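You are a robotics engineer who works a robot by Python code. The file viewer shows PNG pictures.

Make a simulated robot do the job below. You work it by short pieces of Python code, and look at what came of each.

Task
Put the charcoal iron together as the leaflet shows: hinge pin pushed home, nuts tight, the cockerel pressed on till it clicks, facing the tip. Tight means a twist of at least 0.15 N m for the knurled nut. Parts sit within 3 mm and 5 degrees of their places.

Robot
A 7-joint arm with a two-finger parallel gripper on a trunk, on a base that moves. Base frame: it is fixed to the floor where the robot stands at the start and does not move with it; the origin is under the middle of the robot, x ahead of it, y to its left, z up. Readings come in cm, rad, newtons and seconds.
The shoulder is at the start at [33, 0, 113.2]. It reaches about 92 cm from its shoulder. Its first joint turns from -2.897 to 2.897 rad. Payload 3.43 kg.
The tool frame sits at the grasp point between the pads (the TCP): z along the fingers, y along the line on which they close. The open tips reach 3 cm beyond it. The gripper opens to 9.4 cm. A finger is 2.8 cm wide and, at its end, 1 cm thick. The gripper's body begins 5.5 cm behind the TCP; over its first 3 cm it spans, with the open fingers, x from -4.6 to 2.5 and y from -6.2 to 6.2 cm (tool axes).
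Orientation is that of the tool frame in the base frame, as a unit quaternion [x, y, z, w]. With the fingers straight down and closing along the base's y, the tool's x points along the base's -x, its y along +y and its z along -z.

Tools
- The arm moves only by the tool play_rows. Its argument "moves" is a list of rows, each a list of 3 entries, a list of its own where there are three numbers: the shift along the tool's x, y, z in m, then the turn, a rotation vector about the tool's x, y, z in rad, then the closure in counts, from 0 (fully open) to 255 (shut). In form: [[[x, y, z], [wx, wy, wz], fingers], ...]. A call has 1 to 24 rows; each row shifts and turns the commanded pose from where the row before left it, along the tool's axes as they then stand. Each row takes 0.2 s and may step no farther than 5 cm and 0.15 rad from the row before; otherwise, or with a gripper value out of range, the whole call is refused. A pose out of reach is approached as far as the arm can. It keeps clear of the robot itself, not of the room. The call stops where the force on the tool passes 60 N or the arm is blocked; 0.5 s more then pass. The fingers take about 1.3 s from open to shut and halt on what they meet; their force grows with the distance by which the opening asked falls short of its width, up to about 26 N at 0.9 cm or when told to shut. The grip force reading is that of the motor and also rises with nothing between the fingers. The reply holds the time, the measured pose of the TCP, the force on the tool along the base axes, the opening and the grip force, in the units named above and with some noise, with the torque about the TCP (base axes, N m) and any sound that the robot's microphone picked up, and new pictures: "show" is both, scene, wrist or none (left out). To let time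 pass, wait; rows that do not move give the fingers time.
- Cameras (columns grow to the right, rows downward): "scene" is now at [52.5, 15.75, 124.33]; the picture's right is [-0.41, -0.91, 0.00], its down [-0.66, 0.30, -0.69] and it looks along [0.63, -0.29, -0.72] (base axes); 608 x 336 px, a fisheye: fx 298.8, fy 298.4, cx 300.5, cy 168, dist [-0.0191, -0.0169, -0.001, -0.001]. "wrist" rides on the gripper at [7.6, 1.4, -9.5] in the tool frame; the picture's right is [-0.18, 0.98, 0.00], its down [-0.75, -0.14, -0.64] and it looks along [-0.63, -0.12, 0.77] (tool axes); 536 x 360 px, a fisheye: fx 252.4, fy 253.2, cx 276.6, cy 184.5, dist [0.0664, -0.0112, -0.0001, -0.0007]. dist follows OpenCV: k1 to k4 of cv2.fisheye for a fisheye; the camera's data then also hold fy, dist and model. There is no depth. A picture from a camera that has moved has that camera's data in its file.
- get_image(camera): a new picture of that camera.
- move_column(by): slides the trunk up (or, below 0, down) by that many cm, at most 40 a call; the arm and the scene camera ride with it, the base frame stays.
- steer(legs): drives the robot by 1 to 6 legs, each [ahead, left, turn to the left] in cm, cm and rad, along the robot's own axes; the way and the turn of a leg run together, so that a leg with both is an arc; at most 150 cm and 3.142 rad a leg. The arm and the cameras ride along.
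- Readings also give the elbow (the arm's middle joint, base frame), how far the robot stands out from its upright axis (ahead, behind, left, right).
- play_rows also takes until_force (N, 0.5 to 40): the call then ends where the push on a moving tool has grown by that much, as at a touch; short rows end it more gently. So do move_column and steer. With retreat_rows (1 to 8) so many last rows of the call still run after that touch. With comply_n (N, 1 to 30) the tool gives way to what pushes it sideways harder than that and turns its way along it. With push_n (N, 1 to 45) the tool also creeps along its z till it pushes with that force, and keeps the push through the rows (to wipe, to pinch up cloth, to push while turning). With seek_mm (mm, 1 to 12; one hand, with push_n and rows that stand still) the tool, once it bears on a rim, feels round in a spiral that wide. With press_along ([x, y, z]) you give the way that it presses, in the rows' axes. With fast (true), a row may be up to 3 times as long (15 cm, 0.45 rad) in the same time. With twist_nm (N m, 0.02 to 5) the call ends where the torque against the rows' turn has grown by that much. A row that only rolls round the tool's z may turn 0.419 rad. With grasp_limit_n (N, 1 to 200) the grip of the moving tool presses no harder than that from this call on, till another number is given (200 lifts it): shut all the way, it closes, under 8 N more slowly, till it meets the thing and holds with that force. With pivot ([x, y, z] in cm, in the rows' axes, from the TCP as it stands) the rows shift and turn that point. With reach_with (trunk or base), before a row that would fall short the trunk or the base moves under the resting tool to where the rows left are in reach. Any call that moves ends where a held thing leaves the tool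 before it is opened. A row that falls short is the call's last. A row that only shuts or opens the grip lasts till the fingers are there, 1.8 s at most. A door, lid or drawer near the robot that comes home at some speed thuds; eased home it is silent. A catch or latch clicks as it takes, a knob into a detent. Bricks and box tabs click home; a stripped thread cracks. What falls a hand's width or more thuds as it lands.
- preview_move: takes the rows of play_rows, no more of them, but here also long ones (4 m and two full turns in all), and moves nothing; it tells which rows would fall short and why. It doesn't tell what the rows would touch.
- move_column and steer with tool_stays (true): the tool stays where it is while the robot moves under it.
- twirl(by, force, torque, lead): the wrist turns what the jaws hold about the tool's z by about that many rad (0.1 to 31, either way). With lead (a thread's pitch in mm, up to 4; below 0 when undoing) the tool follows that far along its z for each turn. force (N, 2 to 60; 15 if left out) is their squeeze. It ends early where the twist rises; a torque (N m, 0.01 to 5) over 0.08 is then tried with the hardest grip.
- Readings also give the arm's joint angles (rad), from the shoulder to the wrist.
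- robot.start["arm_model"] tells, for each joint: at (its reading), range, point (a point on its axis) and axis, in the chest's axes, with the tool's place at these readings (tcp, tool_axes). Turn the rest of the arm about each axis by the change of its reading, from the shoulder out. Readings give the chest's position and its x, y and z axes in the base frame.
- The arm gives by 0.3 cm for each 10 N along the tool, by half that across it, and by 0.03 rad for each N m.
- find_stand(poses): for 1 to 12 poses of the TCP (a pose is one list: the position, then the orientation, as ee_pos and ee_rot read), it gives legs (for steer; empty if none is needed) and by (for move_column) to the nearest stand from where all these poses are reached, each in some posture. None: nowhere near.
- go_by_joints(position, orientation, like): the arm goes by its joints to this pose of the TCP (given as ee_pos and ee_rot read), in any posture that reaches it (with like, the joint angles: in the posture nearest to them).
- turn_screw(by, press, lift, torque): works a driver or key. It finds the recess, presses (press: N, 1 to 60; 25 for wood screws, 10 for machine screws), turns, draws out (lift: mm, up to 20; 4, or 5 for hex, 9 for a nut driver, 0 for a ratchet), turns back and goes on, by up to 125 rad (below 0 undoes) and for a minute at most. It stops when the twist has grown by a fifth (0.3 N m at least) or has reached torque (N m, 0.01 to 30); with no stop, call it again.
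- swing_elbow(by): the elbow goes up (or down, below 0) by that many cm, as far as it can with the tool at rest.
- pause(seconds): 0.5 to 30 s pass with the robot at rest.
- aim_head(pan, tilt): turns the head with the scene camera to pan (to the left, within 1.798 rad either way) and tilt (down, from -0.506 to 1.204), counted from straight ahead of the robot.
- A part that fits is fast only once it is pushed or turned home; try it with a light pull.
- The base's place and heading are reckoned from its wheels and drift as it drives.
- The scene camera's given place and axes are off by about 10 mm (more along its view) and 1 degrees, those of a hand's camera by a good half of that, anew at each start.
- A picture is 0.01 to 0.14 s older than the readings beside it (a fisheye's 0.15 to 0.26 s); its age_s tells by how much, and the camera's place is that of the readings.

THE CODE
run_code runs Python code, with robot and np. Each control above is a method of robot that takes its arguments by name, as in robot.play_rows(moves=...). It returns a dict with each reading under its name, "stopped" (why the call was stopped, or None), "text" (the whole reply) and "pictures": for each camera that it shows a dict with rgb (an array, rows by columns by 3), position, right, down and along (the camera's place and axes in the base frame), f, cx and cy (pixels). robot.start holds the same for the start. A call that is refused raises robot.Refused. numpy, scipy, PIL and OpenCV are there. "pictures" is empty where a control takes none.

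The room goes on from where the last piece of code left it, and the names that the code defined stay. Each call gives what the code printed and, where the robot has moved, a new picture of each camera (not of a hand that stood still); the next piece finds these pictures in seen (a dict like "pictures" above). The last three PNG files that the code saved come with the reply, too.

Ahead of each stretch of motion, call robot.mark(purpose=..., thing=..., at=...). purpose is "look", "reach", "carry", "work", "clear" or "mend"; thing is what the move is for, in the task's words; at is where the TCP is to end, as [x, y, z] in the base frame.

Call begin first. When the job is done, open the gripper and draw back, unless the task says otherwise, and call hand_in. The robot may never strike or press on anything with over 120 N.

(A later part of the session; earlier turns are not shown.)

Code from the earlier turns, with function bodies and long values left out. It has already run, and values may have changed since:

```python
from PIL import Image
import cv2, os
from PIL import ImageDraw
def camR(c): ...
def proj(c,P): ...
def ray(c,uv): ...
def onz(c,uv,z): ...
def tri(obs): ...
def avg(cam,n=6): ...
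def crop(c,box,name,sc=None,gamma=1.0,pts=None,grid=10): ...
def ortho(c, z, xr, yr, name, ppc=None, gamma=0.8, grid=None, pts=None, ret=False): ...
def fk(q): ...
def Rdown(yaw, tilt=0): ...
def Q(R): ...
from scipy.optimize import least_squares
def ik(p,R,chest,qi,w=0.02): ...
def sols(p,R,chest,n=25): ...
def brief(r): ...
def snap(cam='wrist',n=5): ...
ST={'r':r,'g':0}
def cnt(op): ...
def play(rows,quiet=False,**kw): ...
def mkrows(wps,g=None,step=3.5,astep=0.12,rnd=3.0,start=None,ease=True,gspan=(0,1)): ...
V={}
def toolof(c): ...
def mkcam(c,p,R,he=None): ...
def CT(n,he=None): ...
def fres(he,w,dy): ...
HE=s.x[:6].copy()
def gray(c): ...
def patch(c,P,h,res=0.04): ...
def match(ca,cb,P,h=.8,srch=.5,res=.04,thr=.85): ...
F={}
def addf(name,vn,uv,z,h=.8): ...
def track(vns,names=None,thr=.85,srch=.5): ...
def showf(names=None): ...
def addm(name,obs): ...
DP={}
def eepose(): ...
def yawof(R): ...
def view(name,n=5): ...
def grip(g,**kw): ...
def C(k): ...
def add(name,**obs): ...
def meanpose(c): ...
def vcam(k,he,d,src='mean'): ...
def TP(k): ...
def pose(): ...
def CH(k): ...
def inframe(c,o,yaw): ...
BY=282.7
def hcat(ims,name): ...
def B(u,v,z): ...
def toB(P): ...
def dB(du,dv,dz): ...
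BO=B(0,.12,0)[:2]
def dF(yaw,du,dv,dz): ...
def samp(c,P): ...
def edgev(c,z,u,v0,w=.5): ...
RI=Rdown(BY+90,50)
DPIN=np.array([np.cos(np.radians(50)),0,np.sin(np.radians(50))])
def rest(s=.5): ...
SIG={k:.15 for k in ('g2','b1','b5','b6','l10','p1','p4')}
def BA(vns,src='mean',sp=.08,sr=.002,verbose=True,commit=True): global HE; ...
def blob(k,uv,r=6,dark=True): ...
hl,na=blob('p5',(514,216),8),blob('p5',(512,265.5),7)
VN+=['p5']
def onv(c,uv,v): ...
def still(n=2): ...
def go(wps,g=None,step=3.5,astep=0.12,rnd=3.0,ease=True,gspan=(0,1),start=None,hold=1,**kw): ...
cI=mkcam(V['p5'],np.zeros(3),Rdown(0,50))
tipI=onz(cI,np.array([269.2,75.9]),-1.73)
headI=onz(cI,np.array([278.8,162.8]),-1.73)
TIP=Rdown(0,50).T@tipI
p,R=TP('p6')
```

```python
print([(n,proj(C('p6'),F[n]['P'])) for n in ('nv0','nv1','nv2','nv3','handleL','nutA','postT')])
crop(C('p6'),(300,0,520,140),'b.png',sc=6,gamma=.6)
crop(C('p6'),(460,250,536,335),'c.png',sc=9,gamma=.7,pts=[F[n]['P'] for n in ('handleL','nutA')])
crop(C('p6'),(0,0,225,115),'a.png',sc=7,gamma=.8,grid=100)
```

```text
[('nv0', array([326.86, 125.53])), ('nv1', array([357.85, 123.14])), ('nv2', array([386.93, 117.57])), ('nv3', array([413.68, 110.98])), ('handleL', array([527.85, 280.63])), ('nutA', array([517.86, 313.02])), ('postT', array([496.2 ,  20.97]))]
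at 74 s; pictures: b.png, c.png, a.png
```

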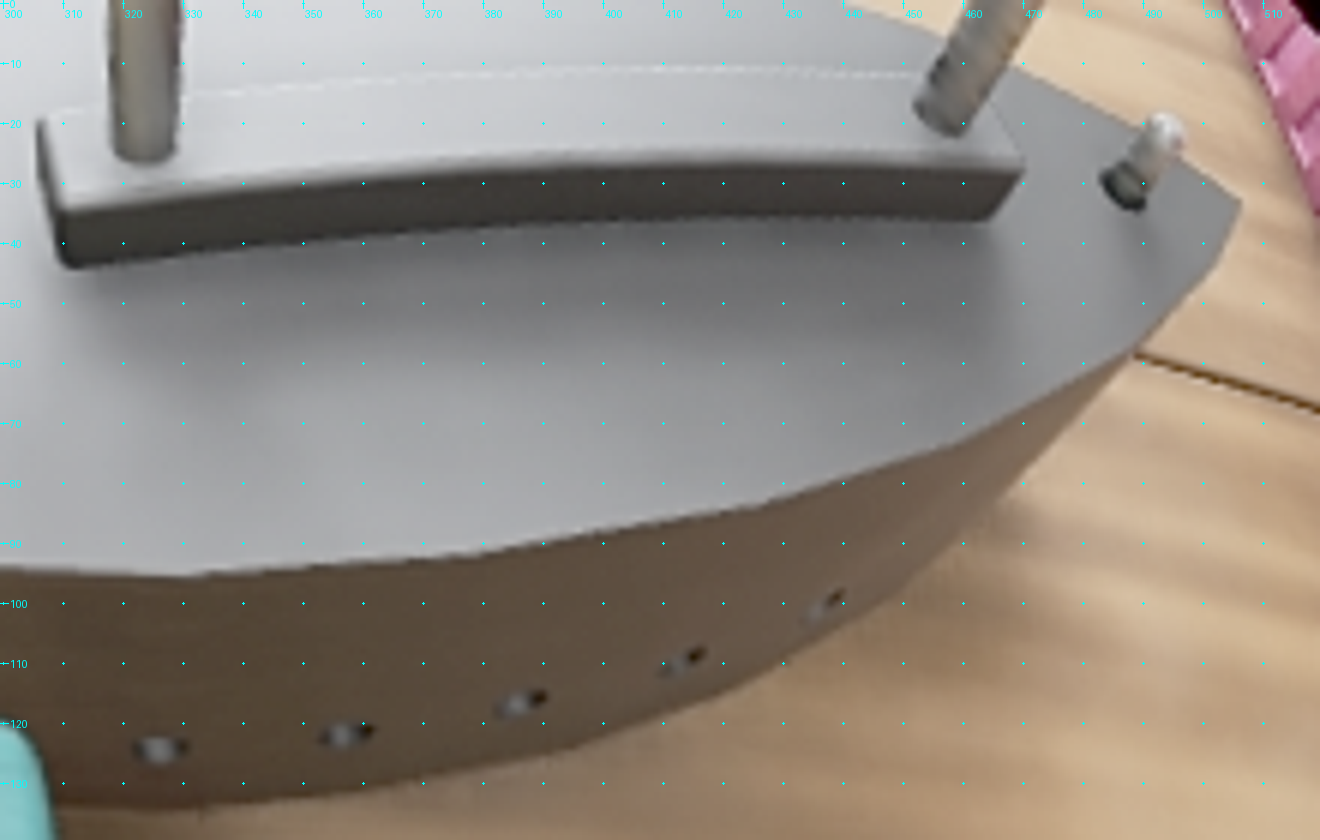

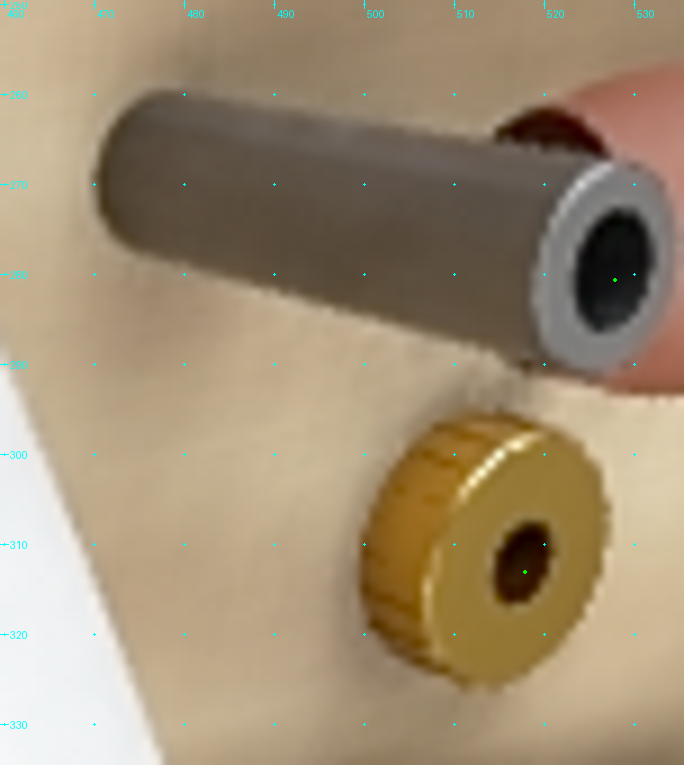

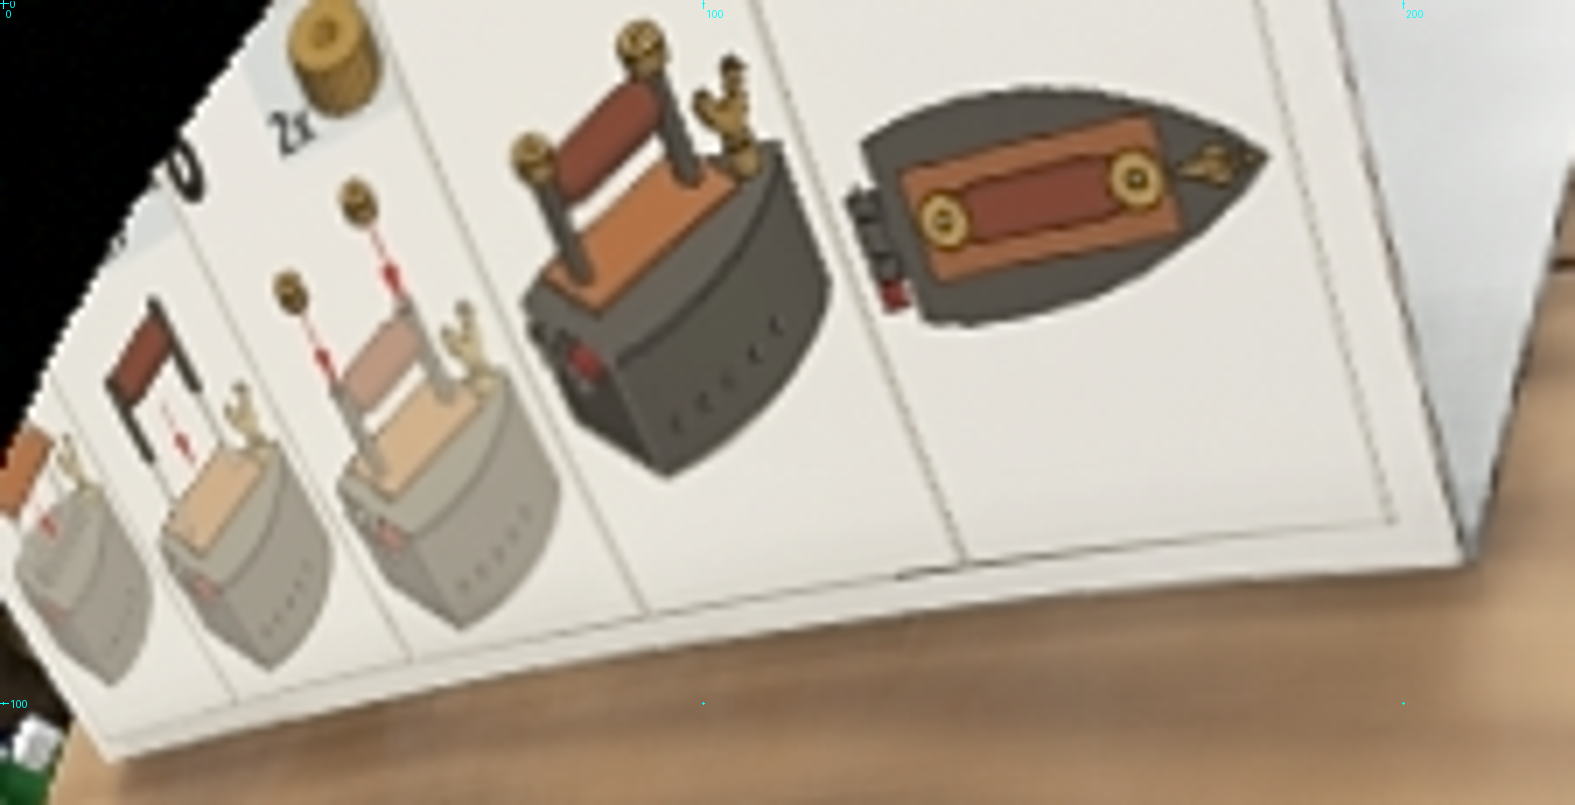

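```python
add('handleL',p6=(527.7,279.5));add('nutA',p6=blob('p6',(517.6,312),7));add('postT',p6=(494.3,20.2))
for n,u in zip(('nv0','nv1','nv2','nv3'),[(326.2,124.3),(357.2,121.9),(386.4,116.5),(413.2,109.7)]): add(n,p6=u)
F.pop('bore');add('bore',p5=(263.5,32.2),p6=(268,68.7),W2=(497.8,179.6),S2=(208.2,178))
add('lidC',p5=(280.7,50.6),p6=(289.1,93.7))
VN+=['p6'];BA(VN,verbose=False);print(DP['p5'],DP['p6'])
showf(['bore','lidC','postT']);print(toB(F['bore']['P']),toB(F['lidC']['P']),onv(C('p6'),(268,68.7),-2.0),onv(C('p5'),(263.5,32.2),-2.0))
p,R=TP('p6');print('tip',toB(p+R@TIP),R@DPIN)
```

```text
mean cost 116.0 rms 0.23 he [ 0.07 -0.02 -0.5 ] [ 1.34 -2.1  -1.66] [1.36 0.07]
[-0.03  0.01 -0.05  0.    0.   -0.  ] [-0.1  -0.04 -0.08  0.    0.   -0.  ]
bore [105.34  19.48  87.23] p5(0.8,-1.3) p6(1.5,-1.1) W2(0.2,0.1) S2(-0.1,1.2)
lidC [103.45  18.05  87.1 ] p5(0.2,-0.0) p6(-0.2,0.0)
postT [111.25   2.67  88.67] b1(-0.4,-0.0) S2(-0.3,0.3) S0(0.2,0.0) b6(0.2,0.1) l10(0.0,0.0) p6(0.6,-0.3)
[-1.69 -2.   87.09] [-0.61 -4.19 87.09] [-1.71 -2.   87.1 ] [-1.69 -2.   87.07]
tip [-1.7  -2.58 87.08] [0.98 0.22 0.  ]
at 74 s; pictures: none, as the robot has not moved
```

```python
p,R=pose()
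robot.mark(purpose='work',thing='hinge pin',at=(p+dB(0,2.25,0)).tolist())
go([(p+dB(0,2.25,0),None)],step=.2,rnd=.01,ease=False,until_force=3,hold=2)
c=view('p7');DP['p7']=DP['p6'].copy();p,R=TP('p7');print(toB(p+R@TIP))
crop(C('p7'),(225,45,335,175),'a.png',sc=8,gamma=.6,pts=[B(-1.7,-2,87.09),p+R@TIP])
```

```text
{'stopped': None, 'time_s': 77.2, 'ee_pos': [100.26, 18.66, 88.92], 'ee_rot': [0.901, 0.101, 0.42, -0.045], 'ft_force': [0.6, -0.1, -1.6], 'torque': [-0.01, 0.06, -0.01], 'opening': 1.35, 'grasp_force': 25.8, 'joint angles': [0.89, 1.068, -2.318, 1.957, -0.201, -1.063, -1.487], 'elbow': [74.59, -15.36, 111.95], 'chest position': [52.45, 7.23, 131.96]}
  >> ['mean force: [0.05, 0.03, 0.0]', "joints allow a turn about the tool's z of: [5.76, -1.92]"]
p7 tcp(cam) [100.15  18.44  88.84] yaw 13.14 z [748.3 166.7] ee-cam [0.11 0.22 0.08]
[-1.71 -0.29 87.07]
at 77 s; pictures: scene, wrist, a.png
```

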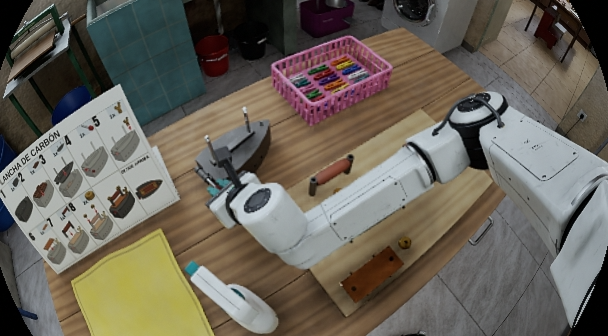

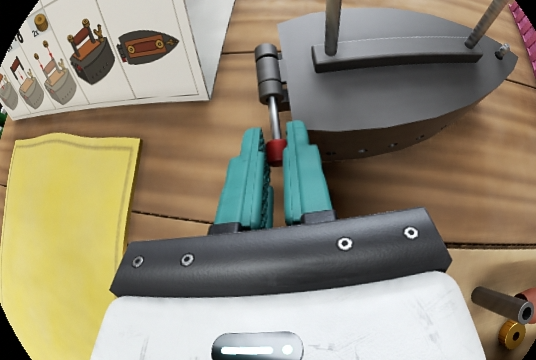

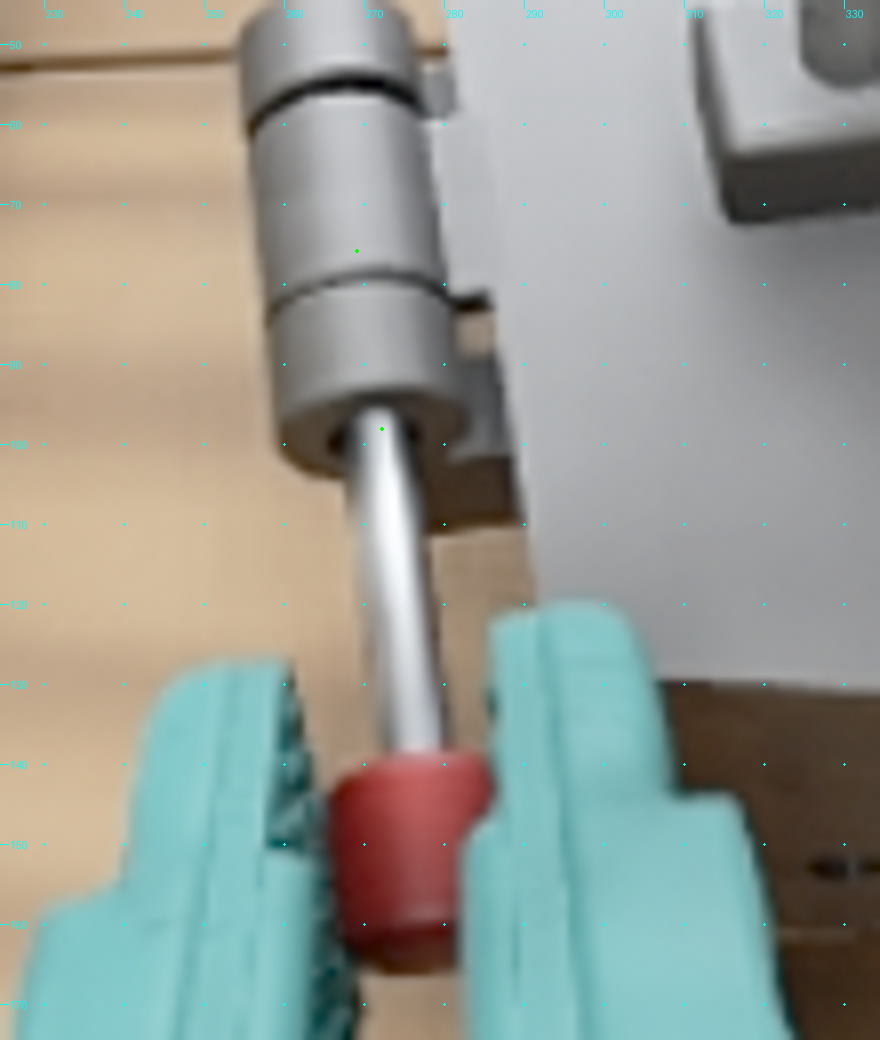

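```python
p,R=pose()
go([(p+dB(0,.22,0),None)],step=.12,rnd=.01,ease=False,until_force=2.5,hold=0)
grip(cnt(2.3))
p,R=pose()
go([(p+dB(-.05,-1.5,-.1),None),(p+dB(-.2,-2.9,-1.2),None)],step=1.2,rnd=.5,hold=0)
grip(255)
c=view('p8');DP['p8']=DP['p6'].copy();p,R=TP('p8');CORN=np.array([1.4,0,3]);print(toB(p+R@CORN))
crop(C('p8'),(225,25,335,155),'a.png',sc=8,gamma=.6,pts=[B(-1.7,-2,87.09),p+R@CORN])
```

```text
{'stopped': None, 'time_s': 78.5, 'ee_pos': [100.46, 18.46, 88.98], 'ee_rot': [0.9, 0.102, 0.421, -0.045], 'ft_force': [0.3, 0.6, 1.3], 'torque': [-0.08, 0.0, -0.01], 'opening': 1.35, 'grasp_force': 25.9, 'joint angles': [0.887, 1.07, -2.314, 1.951, -0.199, -1.059, -1.487], 'elbow': [74.63, -15.15, 111.89], 'chest position': [52.57, 7.13, 131.97]}
  >> ["joints allow a turn about the tool's z of: [5.76, -1.92]"]
{'stopped': None, 'time_s': 79.5, 'ee_pos': [100.51, 18.55, 88.95], 'ee_rot': [0.9, 0.102, 0.421, -0.046], 'ft_force': [-1.8, 2.3, 0.3], 'torque': [0.06, -0.04, 0.01], 'opening': 2.2, 'grasp_force': 0.1, 'joint angles': [0.887, 1.068, -2.314, 1.951, -0.199, -1.059, -1.487], 'elbow': [74.55, -15.19, 111.96], 'chest position': [52.56, 7.15, 131.97]}
  >> ['mean force: [-0.76, 0.89, 1.36]', "joints allow a turn about the tool's z of: [5.76, -1.92]"]
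{'stopped': None, 'time_s': 80.9, 'ee_pos': [97.55, 18.23, 87.69], 'ee_rot': [0.9, 0.102, 0.421, -0.045], 'ft_force': [0.2, 0.6, -0.7], 'torque': [0.01, -0.01, 0.0], 'opening': 2.26, 'grasp_force': 0.0, 'joint angles': [0.934, 1.04, -2.388, 1.983, -0.274, -1.087, -1.464], 'elbow': [72.8, -15.84, 110.84], 'chest position': [52.57, 7.14, 131.96]}
  >> ["joints allow a turn about the tool's z of: [5.585, -1.92]"]
{'stopped': None, 'time_s': 81.9, 'ee_pos': [97.58, 18.22, 87.71], 'ee_rot': [0.9, 0.102, 0.421, -0.045], 'ft_force': [0.4, -0.6, 0.5], 'torque': [0.0, 0.0, -0.01], 'opening': 0.03, 'grasp_force': 18.1, 'joint angles': [0.934, 1.042, -2.386, 1.983, -0.274, -1.087, -1.464], 'elbow': [72.8, -15.84, 110.84], 'chest position': [52.57, 7.13, 131.96]}
  >> ['mean force: [0.05, -0.34, 0.06]', "joints allow a turn about the tool's z of: [5.585, -1.92]"]
p8 tcp(cam) [97.39 18.25 87.67] yaw 13.10 z [748.8 166.4] ee-cam [ 0.19 -0.03  0.04]
[-2.08 -6.88 86.76]
at 82 s; pictures: scene, wrist, a.png
```

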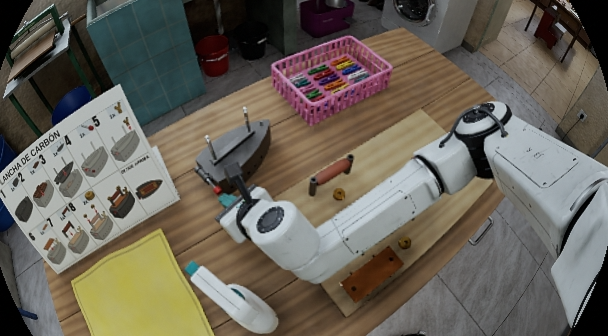

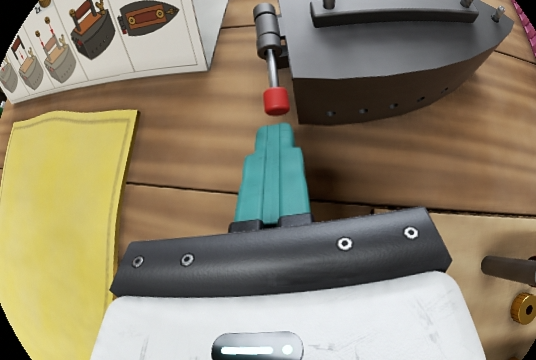

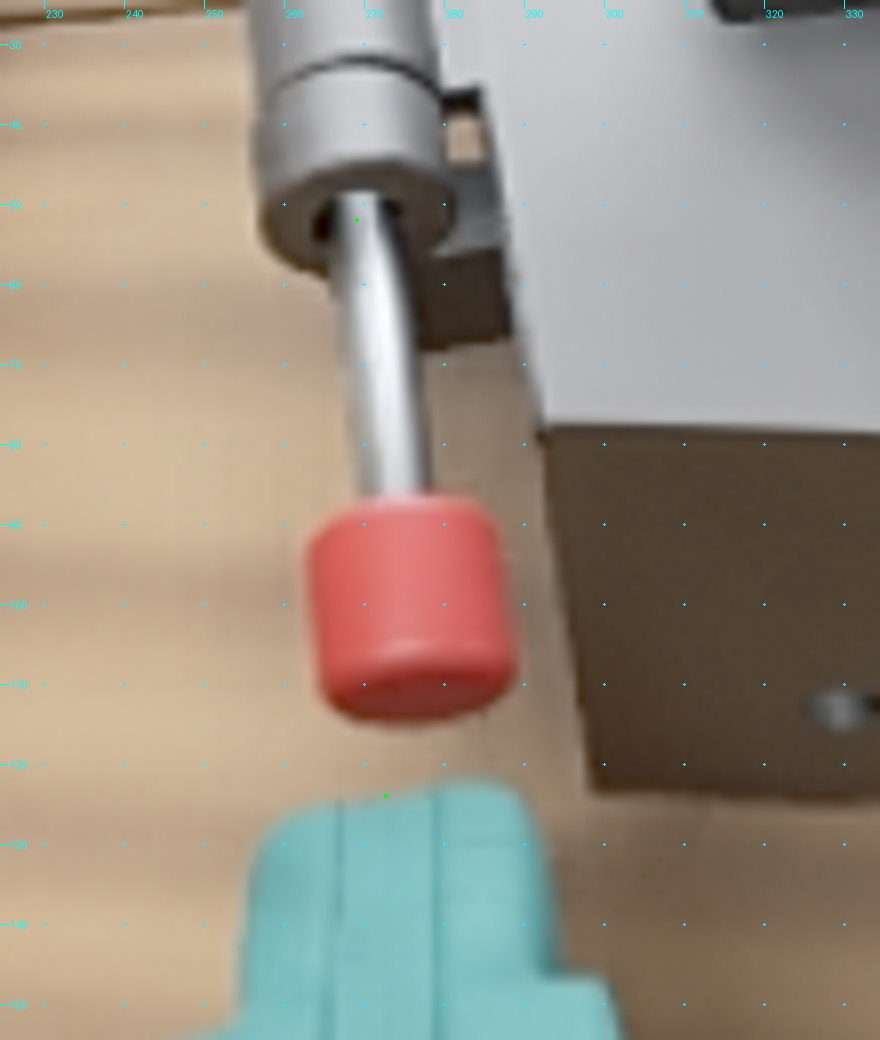

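```python
print(onv(C('p8'),(276.5,110.5),-6.05))
p,R=pose()
robot.mark(purpose='work',thing='hinge pin',at=(p+dB(.05,3.6,.3)).tolist())
go([(p+dB(.08,.8,0.05),None),(p+dB(.08,2.6,.28),None),(p+dB(.08,4.0,.3),None)],step=.2,rnd=.01,ease=False,until_force=6,hold=2)
rest()
c=view('p9');DP['p9']=DP['p6'].copy();p,R=TP('p9');print(toB(p+R@CORN))
crop(C('p9'),(225,35,335,155),'a.png',sc=8,gamma=.6,pts=[B(-1.7,-2,87.09),p+R@CORN])
```

```text
[-1.77 -6.05 86.72]
{'stopped': "stopped in row 22: the force on the tool changed by as much as was asked; the commanded pose now lies on the row's line, as far along as the tool got", 'time_s': 86.9, 'ee_pos': [101.11, 18.99, 87.92], 'ee_rot': [0.9, 0.1, 0.421, -0.044], 'ft_force': [0.0, -0.6, 0.0], 'torque': [0.0, -0.02, -0.03], 'opening': 0.03, 'grasp_force': 18.4, 'joint angles': [0.871, 1.045, -2.304, 1.904, -0.206, -1.038, -1.489], 'elbow': [74.29, -14.46, 110.98], 'chest position': [52.58, 7.14, 131.96]}
  >> ["joints allow a turn about the tool's z of: [5.76, -1.92]", "stopped in row 22: the force on the tool changed by as much as was asked; the commanded pose now lies on the row's line, as far along as the tool got"]
rest [101.09, 18.99, 87.91] [-0.34, 0.11, 0.26] [0.01, 0.03, -0.01]
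p9 tcp(cam) [101.05  18.96  87.82] yaw 13.16 z [748.1 165.8] ee-cam [0.04 0.03 0.09]
[-2.01 -3.22 86.93]
at 87 s; pictures: scene, wrist, a.png
```

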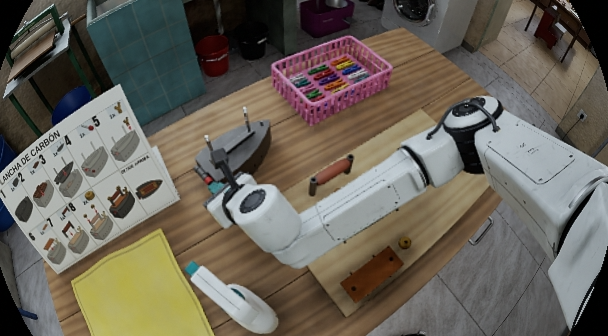

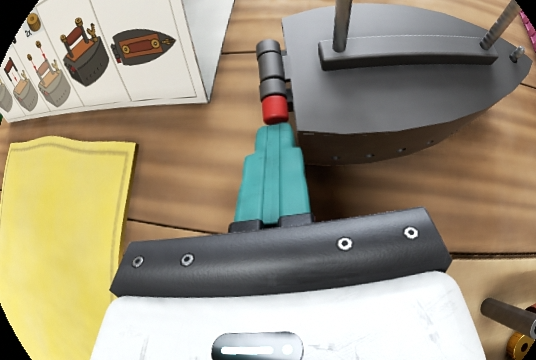

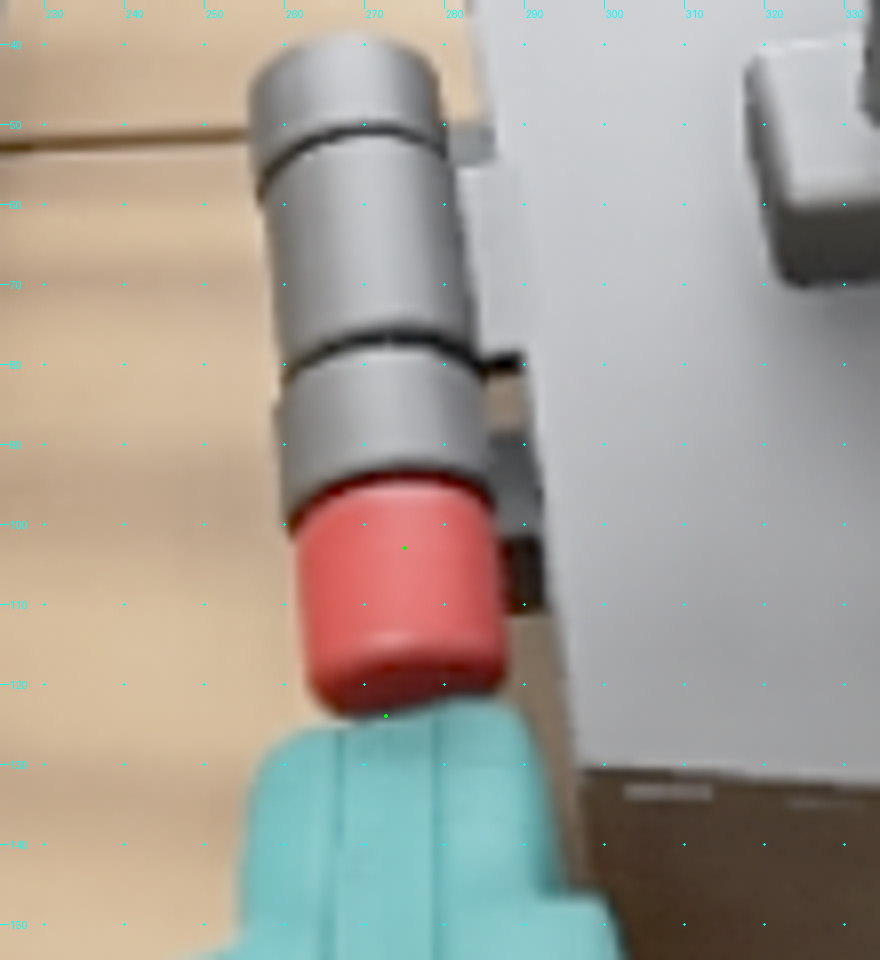

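```python
S7=snap('scene')
crop(C('p9'),(280,0,536,360),'a.png',sc=3,gamma=.6,pts=[F[n]['P'] for n in ('nv0','nv1','nv2','nv3','handleL','nutA','postT','bRR')],grid=20)
def cr(k,box,sc,gamma=.8,pts=None):
    crop(C(k) if isinstance(k,str) else k,box,'/tmp/t.jpg',sc=sc,gamma=gamma,pts=pts);return Image.open('/tmp/t.jpg').copy()
hcat([cr('g1b',(385,50,455,110),11),cr('g3',(425,65,515,142),8).resize((770,660))],'b.png')
hcat([cr('p1',(315,85,365,150),14),cr('p3',(325,115,375,180),14)],'c.png')
```

```text
at 87 s; pictures: a.png, b.png, c.png
```

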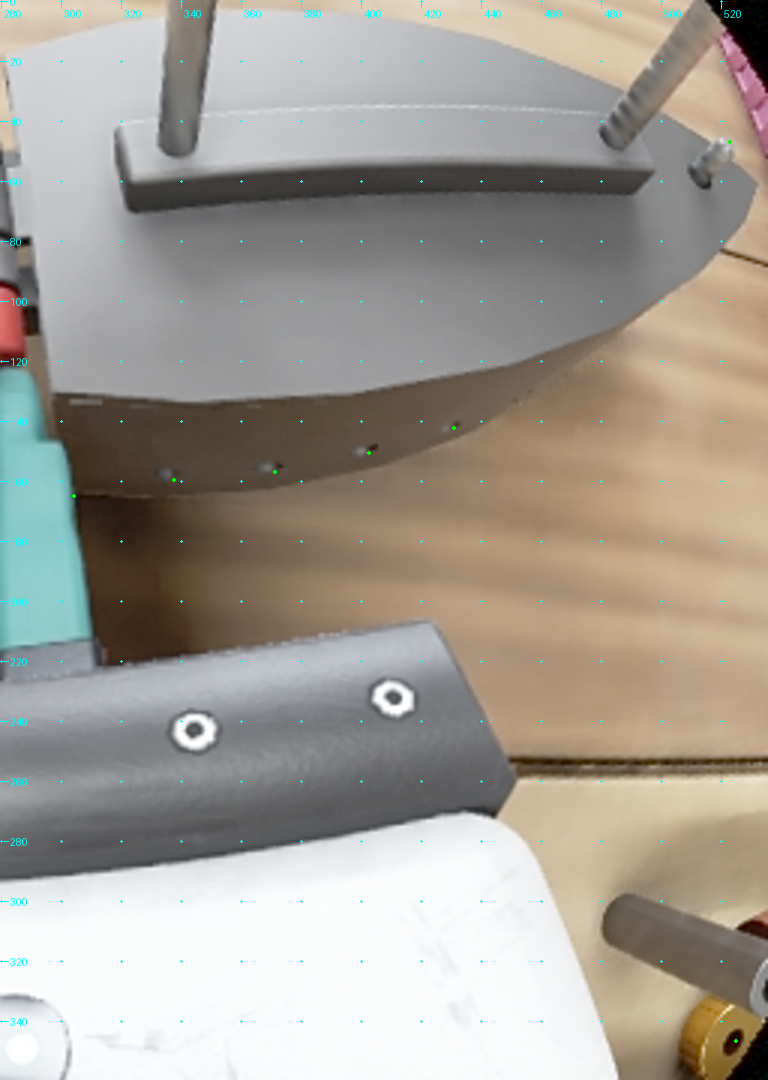

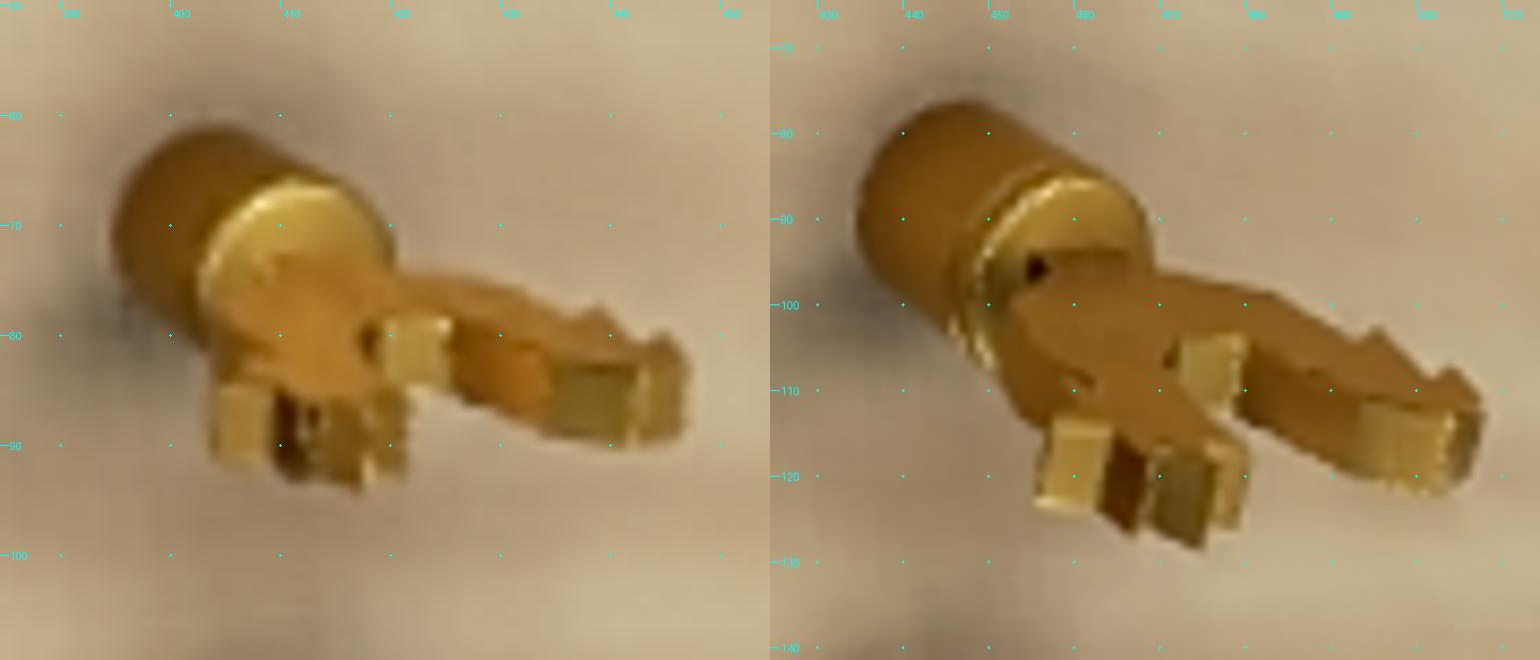

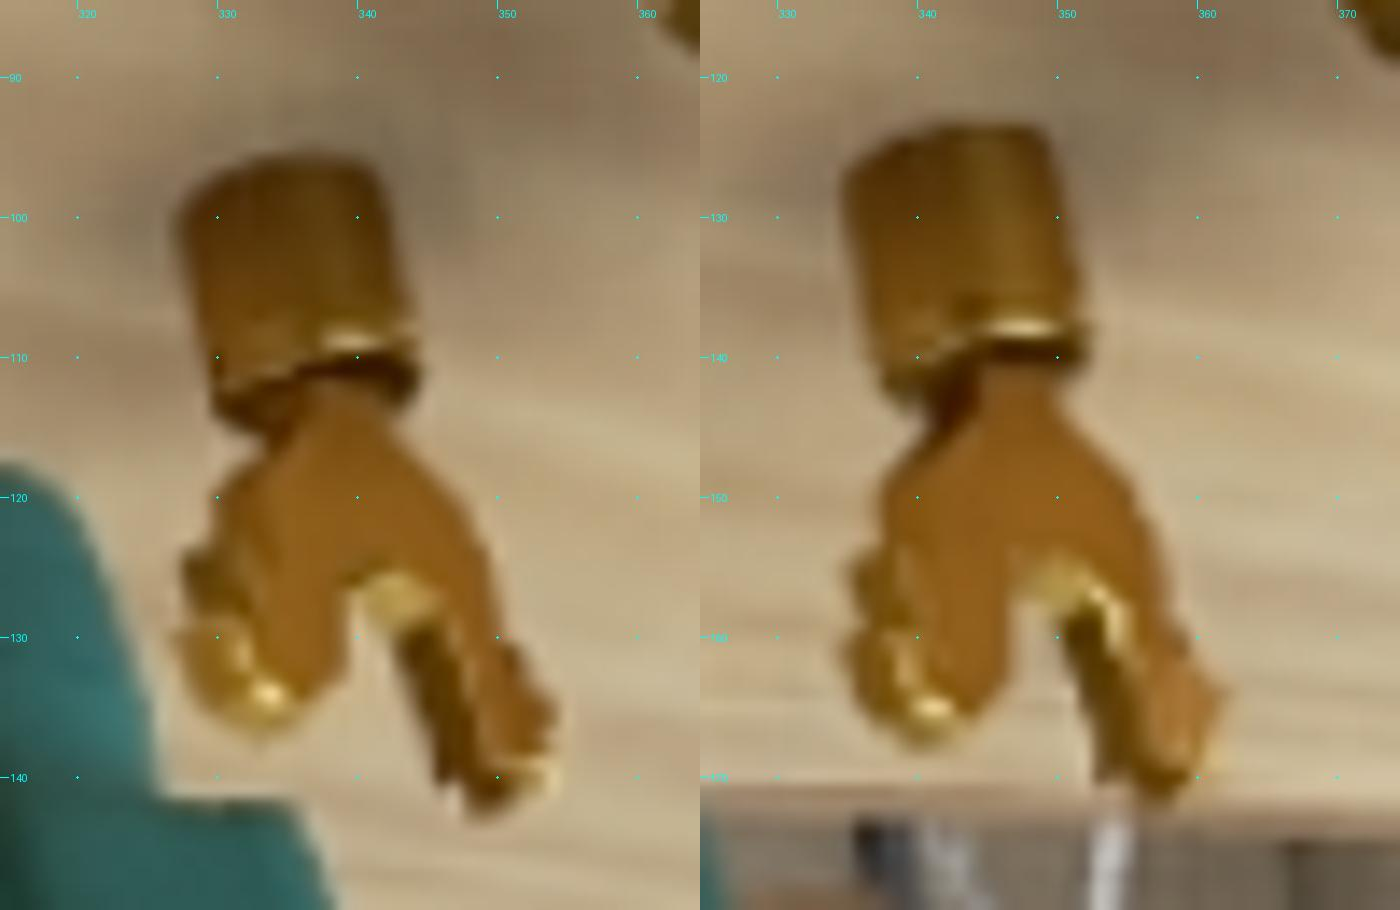

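```python
DP['g3']=DP['g2']*0
sock=tri([(C('g1b'),(411.5,75.5)),(C('p1'),(337.2,112.5)),(C('W2'),(374,41.5))]);print(sock)
beak=tri([(C('g1b'),(406.7,88)),(C('g3'),(459.8,118.7)),(C('W2'),(367.9,47.7))]);print(beak)
tail=tri([(C('g1b'),(442.4,86.3)),(C('g3'),(503.8,117)),(C('W2'),(393,46)),(C('p1'),(333,135.5))]);print(tail)
d=beak[0]-tail[0];CY=np.degrees(np.arctan2(d[1],d[0]))%360;print(CY)
CK=sock[0]
def side(c,o,yaw,off,ur,zr,ppc=110,gamma=.7):
    us=ur[0]+(np.arange(int((ur[1]-ur[0])*ppc))+.5)/ppc;zs=zr[1]-(np.arange(int((zr[1]-zr[0])*ppc))+.5)/ppc
    Z,U=np.meshgrid(zs,us,indexing='ij');uv=proj(inframe(c,o,yaw),np.stack([U,0*U+off,Z],-1)).astype(np.float32)
    a=cv2.remap(c['rgb'],uv[...,0],uv[...,1],cv2.INTER_CUBIC);im=Image.fromarray((255*(a/255.)**gamma).astype(np.uint8));d=ImageDraw.Draw(im)
    for z in np.arange(np.ceil(zr[0]),zr[1]):
        d.text((2,(zr[1]-z)*ppc-5),'%g'%z,fill=(0,255,255))
        for u in np.arange(np.ceil(ur[0]),ur[1]):
            X=(u-ur[0])*ppc;Y=(zr[1]-z)*ppc;d.ellipse([X-1,Y-1,X+1,Y+1],fill=(0,255,255));d.text((X,2),'%g'%u,fill=(0,255,255))
    return im
hcat([side(C(k),CK,CY,o,(-2.5,2.5),(80.5,86.5)) for k,o in (('p1',.3),('l10',.3),('S0',-.3))],'a.png')
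```

```text
(array([83.25, -3.74, 82.76]), [array([-0.1, -0.9]), array([-0. ,  0.1]), array([0.1, 0.7])])
(array([83.39, -5.32, 85.18]), [array([-0.4, -0.4]), array([0.2, 0.3]), array([0.1, 0.1])])
(array([83.28, -2.43, 85.55]), [array([ 0.4, -0.7]), array([0.1, 0.3]), array([ 0.1, -0.1]), array([ 0.6, -0.2])])
271.9950638770069
at 87 s; pictures: a.png
```

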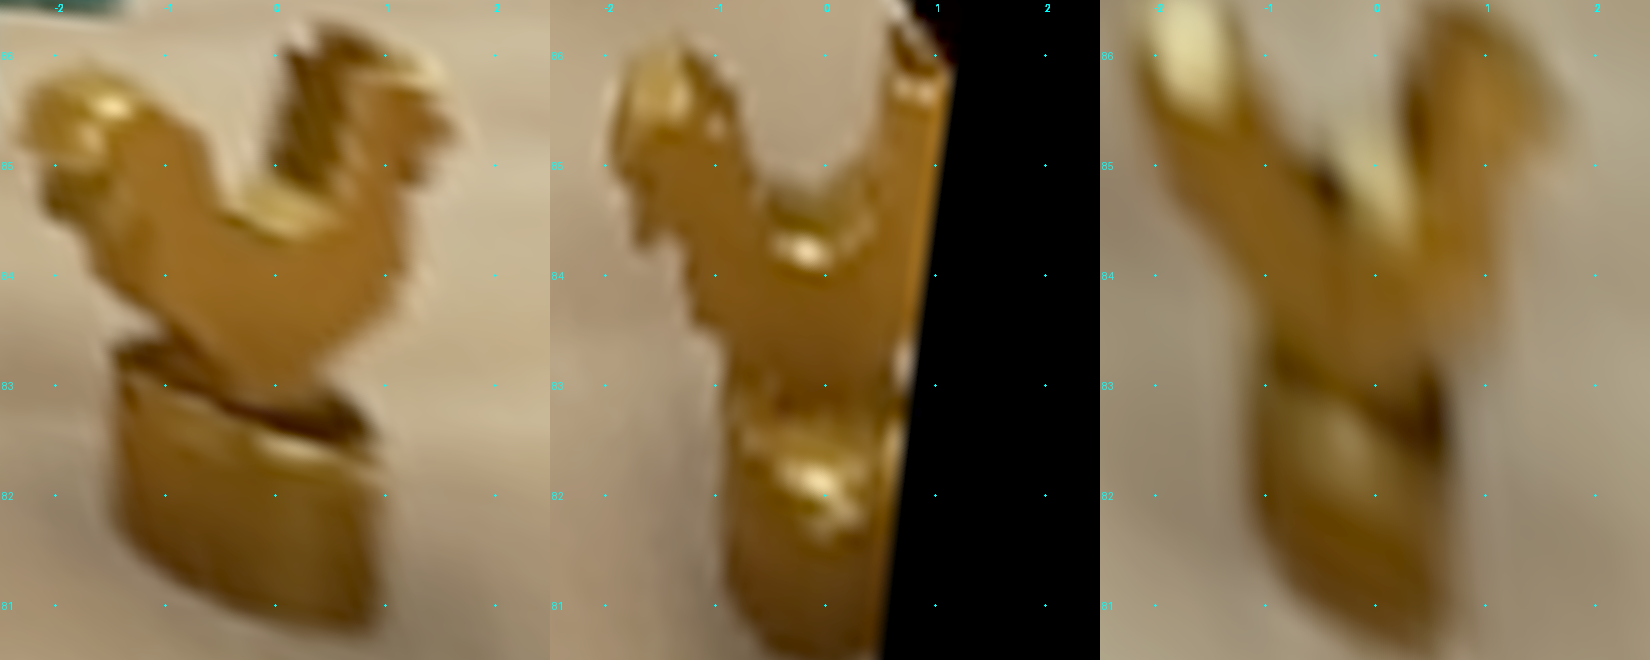

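```python
robot.mark(purpose='reach',thing='cockerel',at=[83.3,-3.75,85.9])
p,R=pose()
go([(p+dB(0,-3,3.5),None),([90,5,96],Rdown(305,12)),([83.3,-3.75,94.5],Rdown(270.5)),([83.3,-3.75,90.2],None)],g=cnt(2.8),gspan=(.25,.8),step=3,astep=.13,rnd=1.8,hold=2)
c=view('c1')
hcat([ortho(CH('c1'),z-TP('c1')[0][2],(-4,4),(-3,3),None,ppc=110,gamma=.7,ret=True,grid=.5) for z in (82.7,85.6)],'b.png')
```

```text
{'stopped': None, 'time_s': 91.9, 'ee_pos': [83.29, -3.76, 90.26], 'ee_rot': [0.711, -0.703, -0.001, 0.0], 'ft_force': [-0.7, -0.2, 0.1], 'torque': [0.01, 0.02, -0.03], 'opening': 2.79, 'grasp_force': 0.0, 'joint angles': [1.58, 1.031, -2.084, 2.347, 0.85, -1.632, -0.684], 'elbow': [55.84, -23.75, 111.43], 'chest position': [52.56, 7.13, 131.95]}
  >> ['mean force: [0.14, 0.04, -0.14]', "joints allow a turn about the tool's z of: [4.014, -2.793]"]
c1 tcp(cam) [83.31 -3.78 90.28] yaw 270.56 z [-3.9  3. ] ee-cam [-0.02  0.02 -0.02]
at 92 s; pictures: scene, wrist, b.png
```

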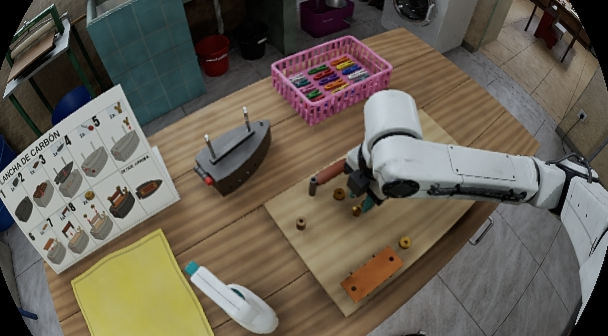

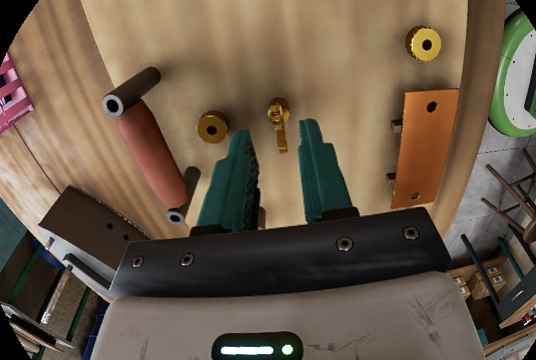

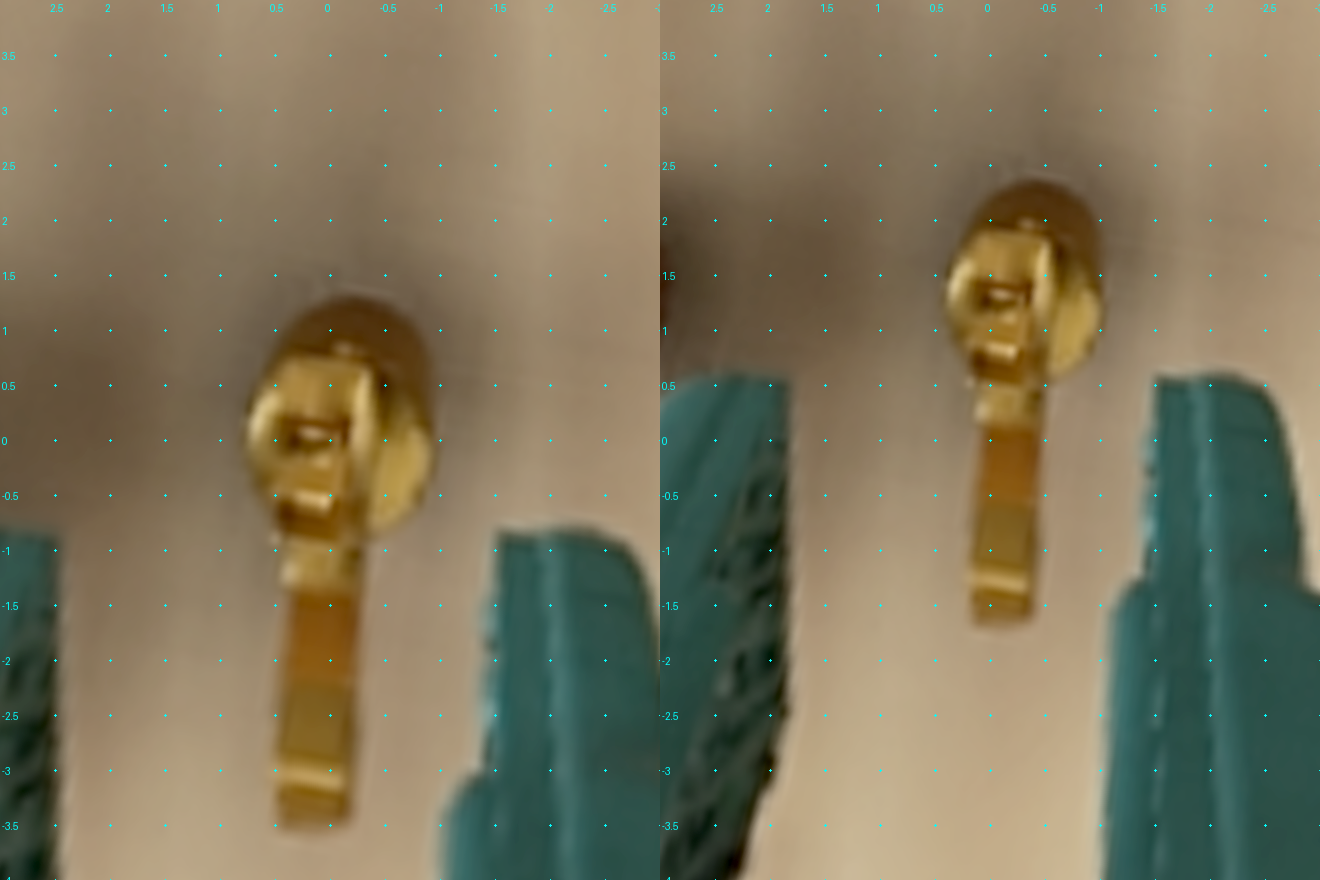

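```python
p,R=pose();t=p+dF(270.5,0,-.1,0)
go([([t[0],t[1],89],None),([t[0],t[1],85.95],None)],step=1.2,rnd=.3,hold=1)
c=view('c2')
grip(255)
c=view('c3')
hcat([ortho(CH(k),81.0-TP(k)[0][2],(-4,4),(-3,3),None,ppc=110,gamma=.7,ret=True,grid=.5) for k in ('c2','c3')],'b.png')
```

```text
{'stopped': None, 'time_s': 93.4, 'ee_pos': [83.19, -3.75, 85.8], 'ee_rot': [0.711, -0.703, -0.001, 0.0], 'ft_force': [0.4, 0.1, -0.1], 'torque': [0.03, 0.0, 0.06], 'opening': 2.79, 'grasp_force': 0.1, 'joint angles': [1.59, 0.997, -2.173, 2.253, 0.768, -1.546, -0.717], 'elbow': [55.07, -22.58, 109.61], 'chest position': [52.57, 7.13, 131.94]}
  >> ["joints allow a turn about the tool's z of: [4.363, -2.793]"]
c2 tcp(cam) [83.18 -3.76 85.94] yaw 270.64 z [-3.9  2.5] ee-cam [ 0.01  0.01 -0.14]
{'stopped': None, 'time_s': 94.4, 'ee_pos': [83.19, -3.75, 85.84], 'ee_rot': [0.711, -0.703, -0.002, 0.001], 'ft_force': [0.9, -0.1, 0.4], 'torque': [0.04, 0.02, -0.02], 'opening': 0.97, 'grasp_force': 25.8, 'joint angles': [1.59, 0.997, -2.173, 2.253, 0.77, -1.546, -0.717], 'elbow': [55.26, -22.91, 110.28], 'chest position': [52.56, 7.13, 131.95]}
  >> ['mean force: [-0.16, -0.18, 0.55]', "joints allow a turn about the tool's z of: [4.363, -2.793]"]
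c3 tcp(cam) [83.17 -3.76 85.98] yaw 270.66 z [-4.2  2.8] ee-cam [ 0.02  0.01 -0.14]
at 94 s; pictures: scene, wrist, b.png
```

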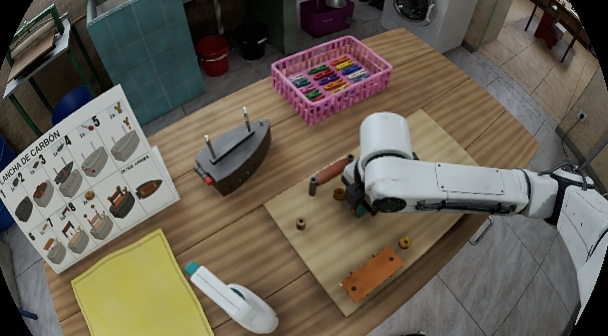

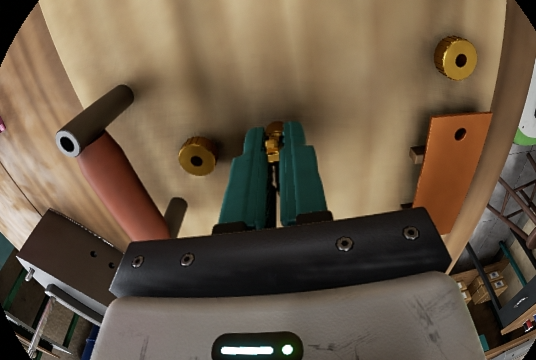

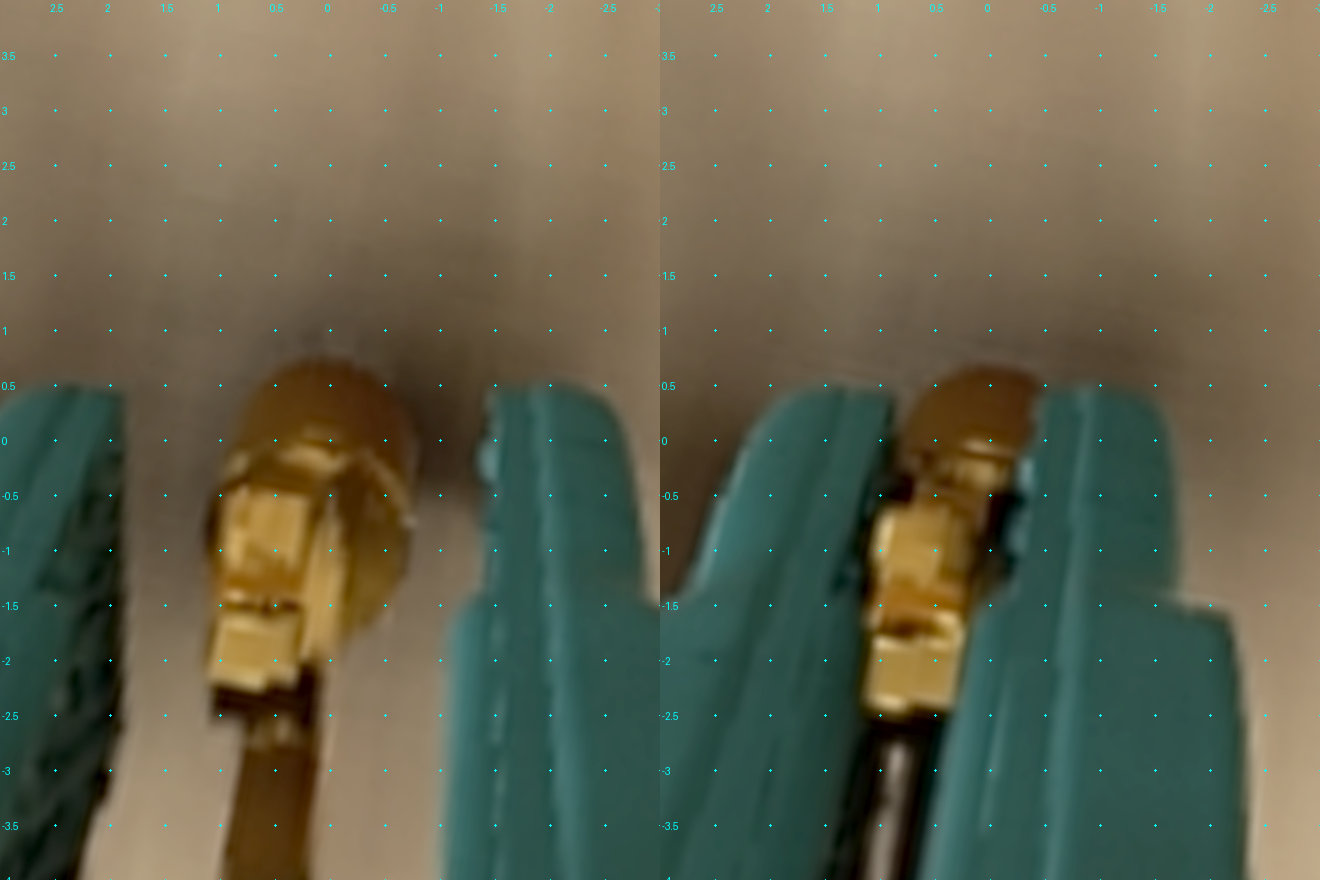

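```python
robot.mark(purpose='carry',thing='cockerel',at=B(16.15,0,92.3).tolist())
p,R=pose()
go([(p+[0,0,9],None),(B(16.2,-5,98.5),Rdown(BY+.5)),(B(16.15,0,98.5),None),(B(16.15,0,97),None)],step=3,rnd=2,hold=2)
c=view('c4');print(toB(TP('c4')[0]))
hcat([ortho(inframe(C('c4'),BO,BY),z,(8,20),(-5,5),None,ppc=80,gamma=.7,ret=True,grid=.5) for z in (87.3,88.7)],'b.png')
crop(c,(190,40,370,225),'a.png',sc=5,gamma=.6)
```

```text
{'stopped': None, 'time_s': 97.9, 'ee_pos': [111.32, 2.7, 96.99], 'ee_rot': [0.781, -0.624, -0.001, 0.001], 'ft_force': [0.4, -1.0, -1.4], 'torque': [0.02, -0.02, 0.02], 'opening': 0.96, 'grasp_force': 26.1, 'joint angles': [0.737, 1.199, -1.538, 1.511, 1.196, -1.581, -1.023], 'elbow': [80.85, -13.23, 118.83], 'chest position': [52.58, 7.13, 131.95]}
  >> ['mean force: [0.11, -0.35, -0.72]', "joints allow a turn about the tool's z of: [4.363, -1.92]"]
c4 tcp(cam) [111.12   2.81  97.05] yaw 282.96 z [-1.2 -2.2] ee-cam [ 0.2  -0.11 -0.06]
[16.02  0.02 97.02]
at 98 s; pictures: scene, wrist, b.png, a.png
```

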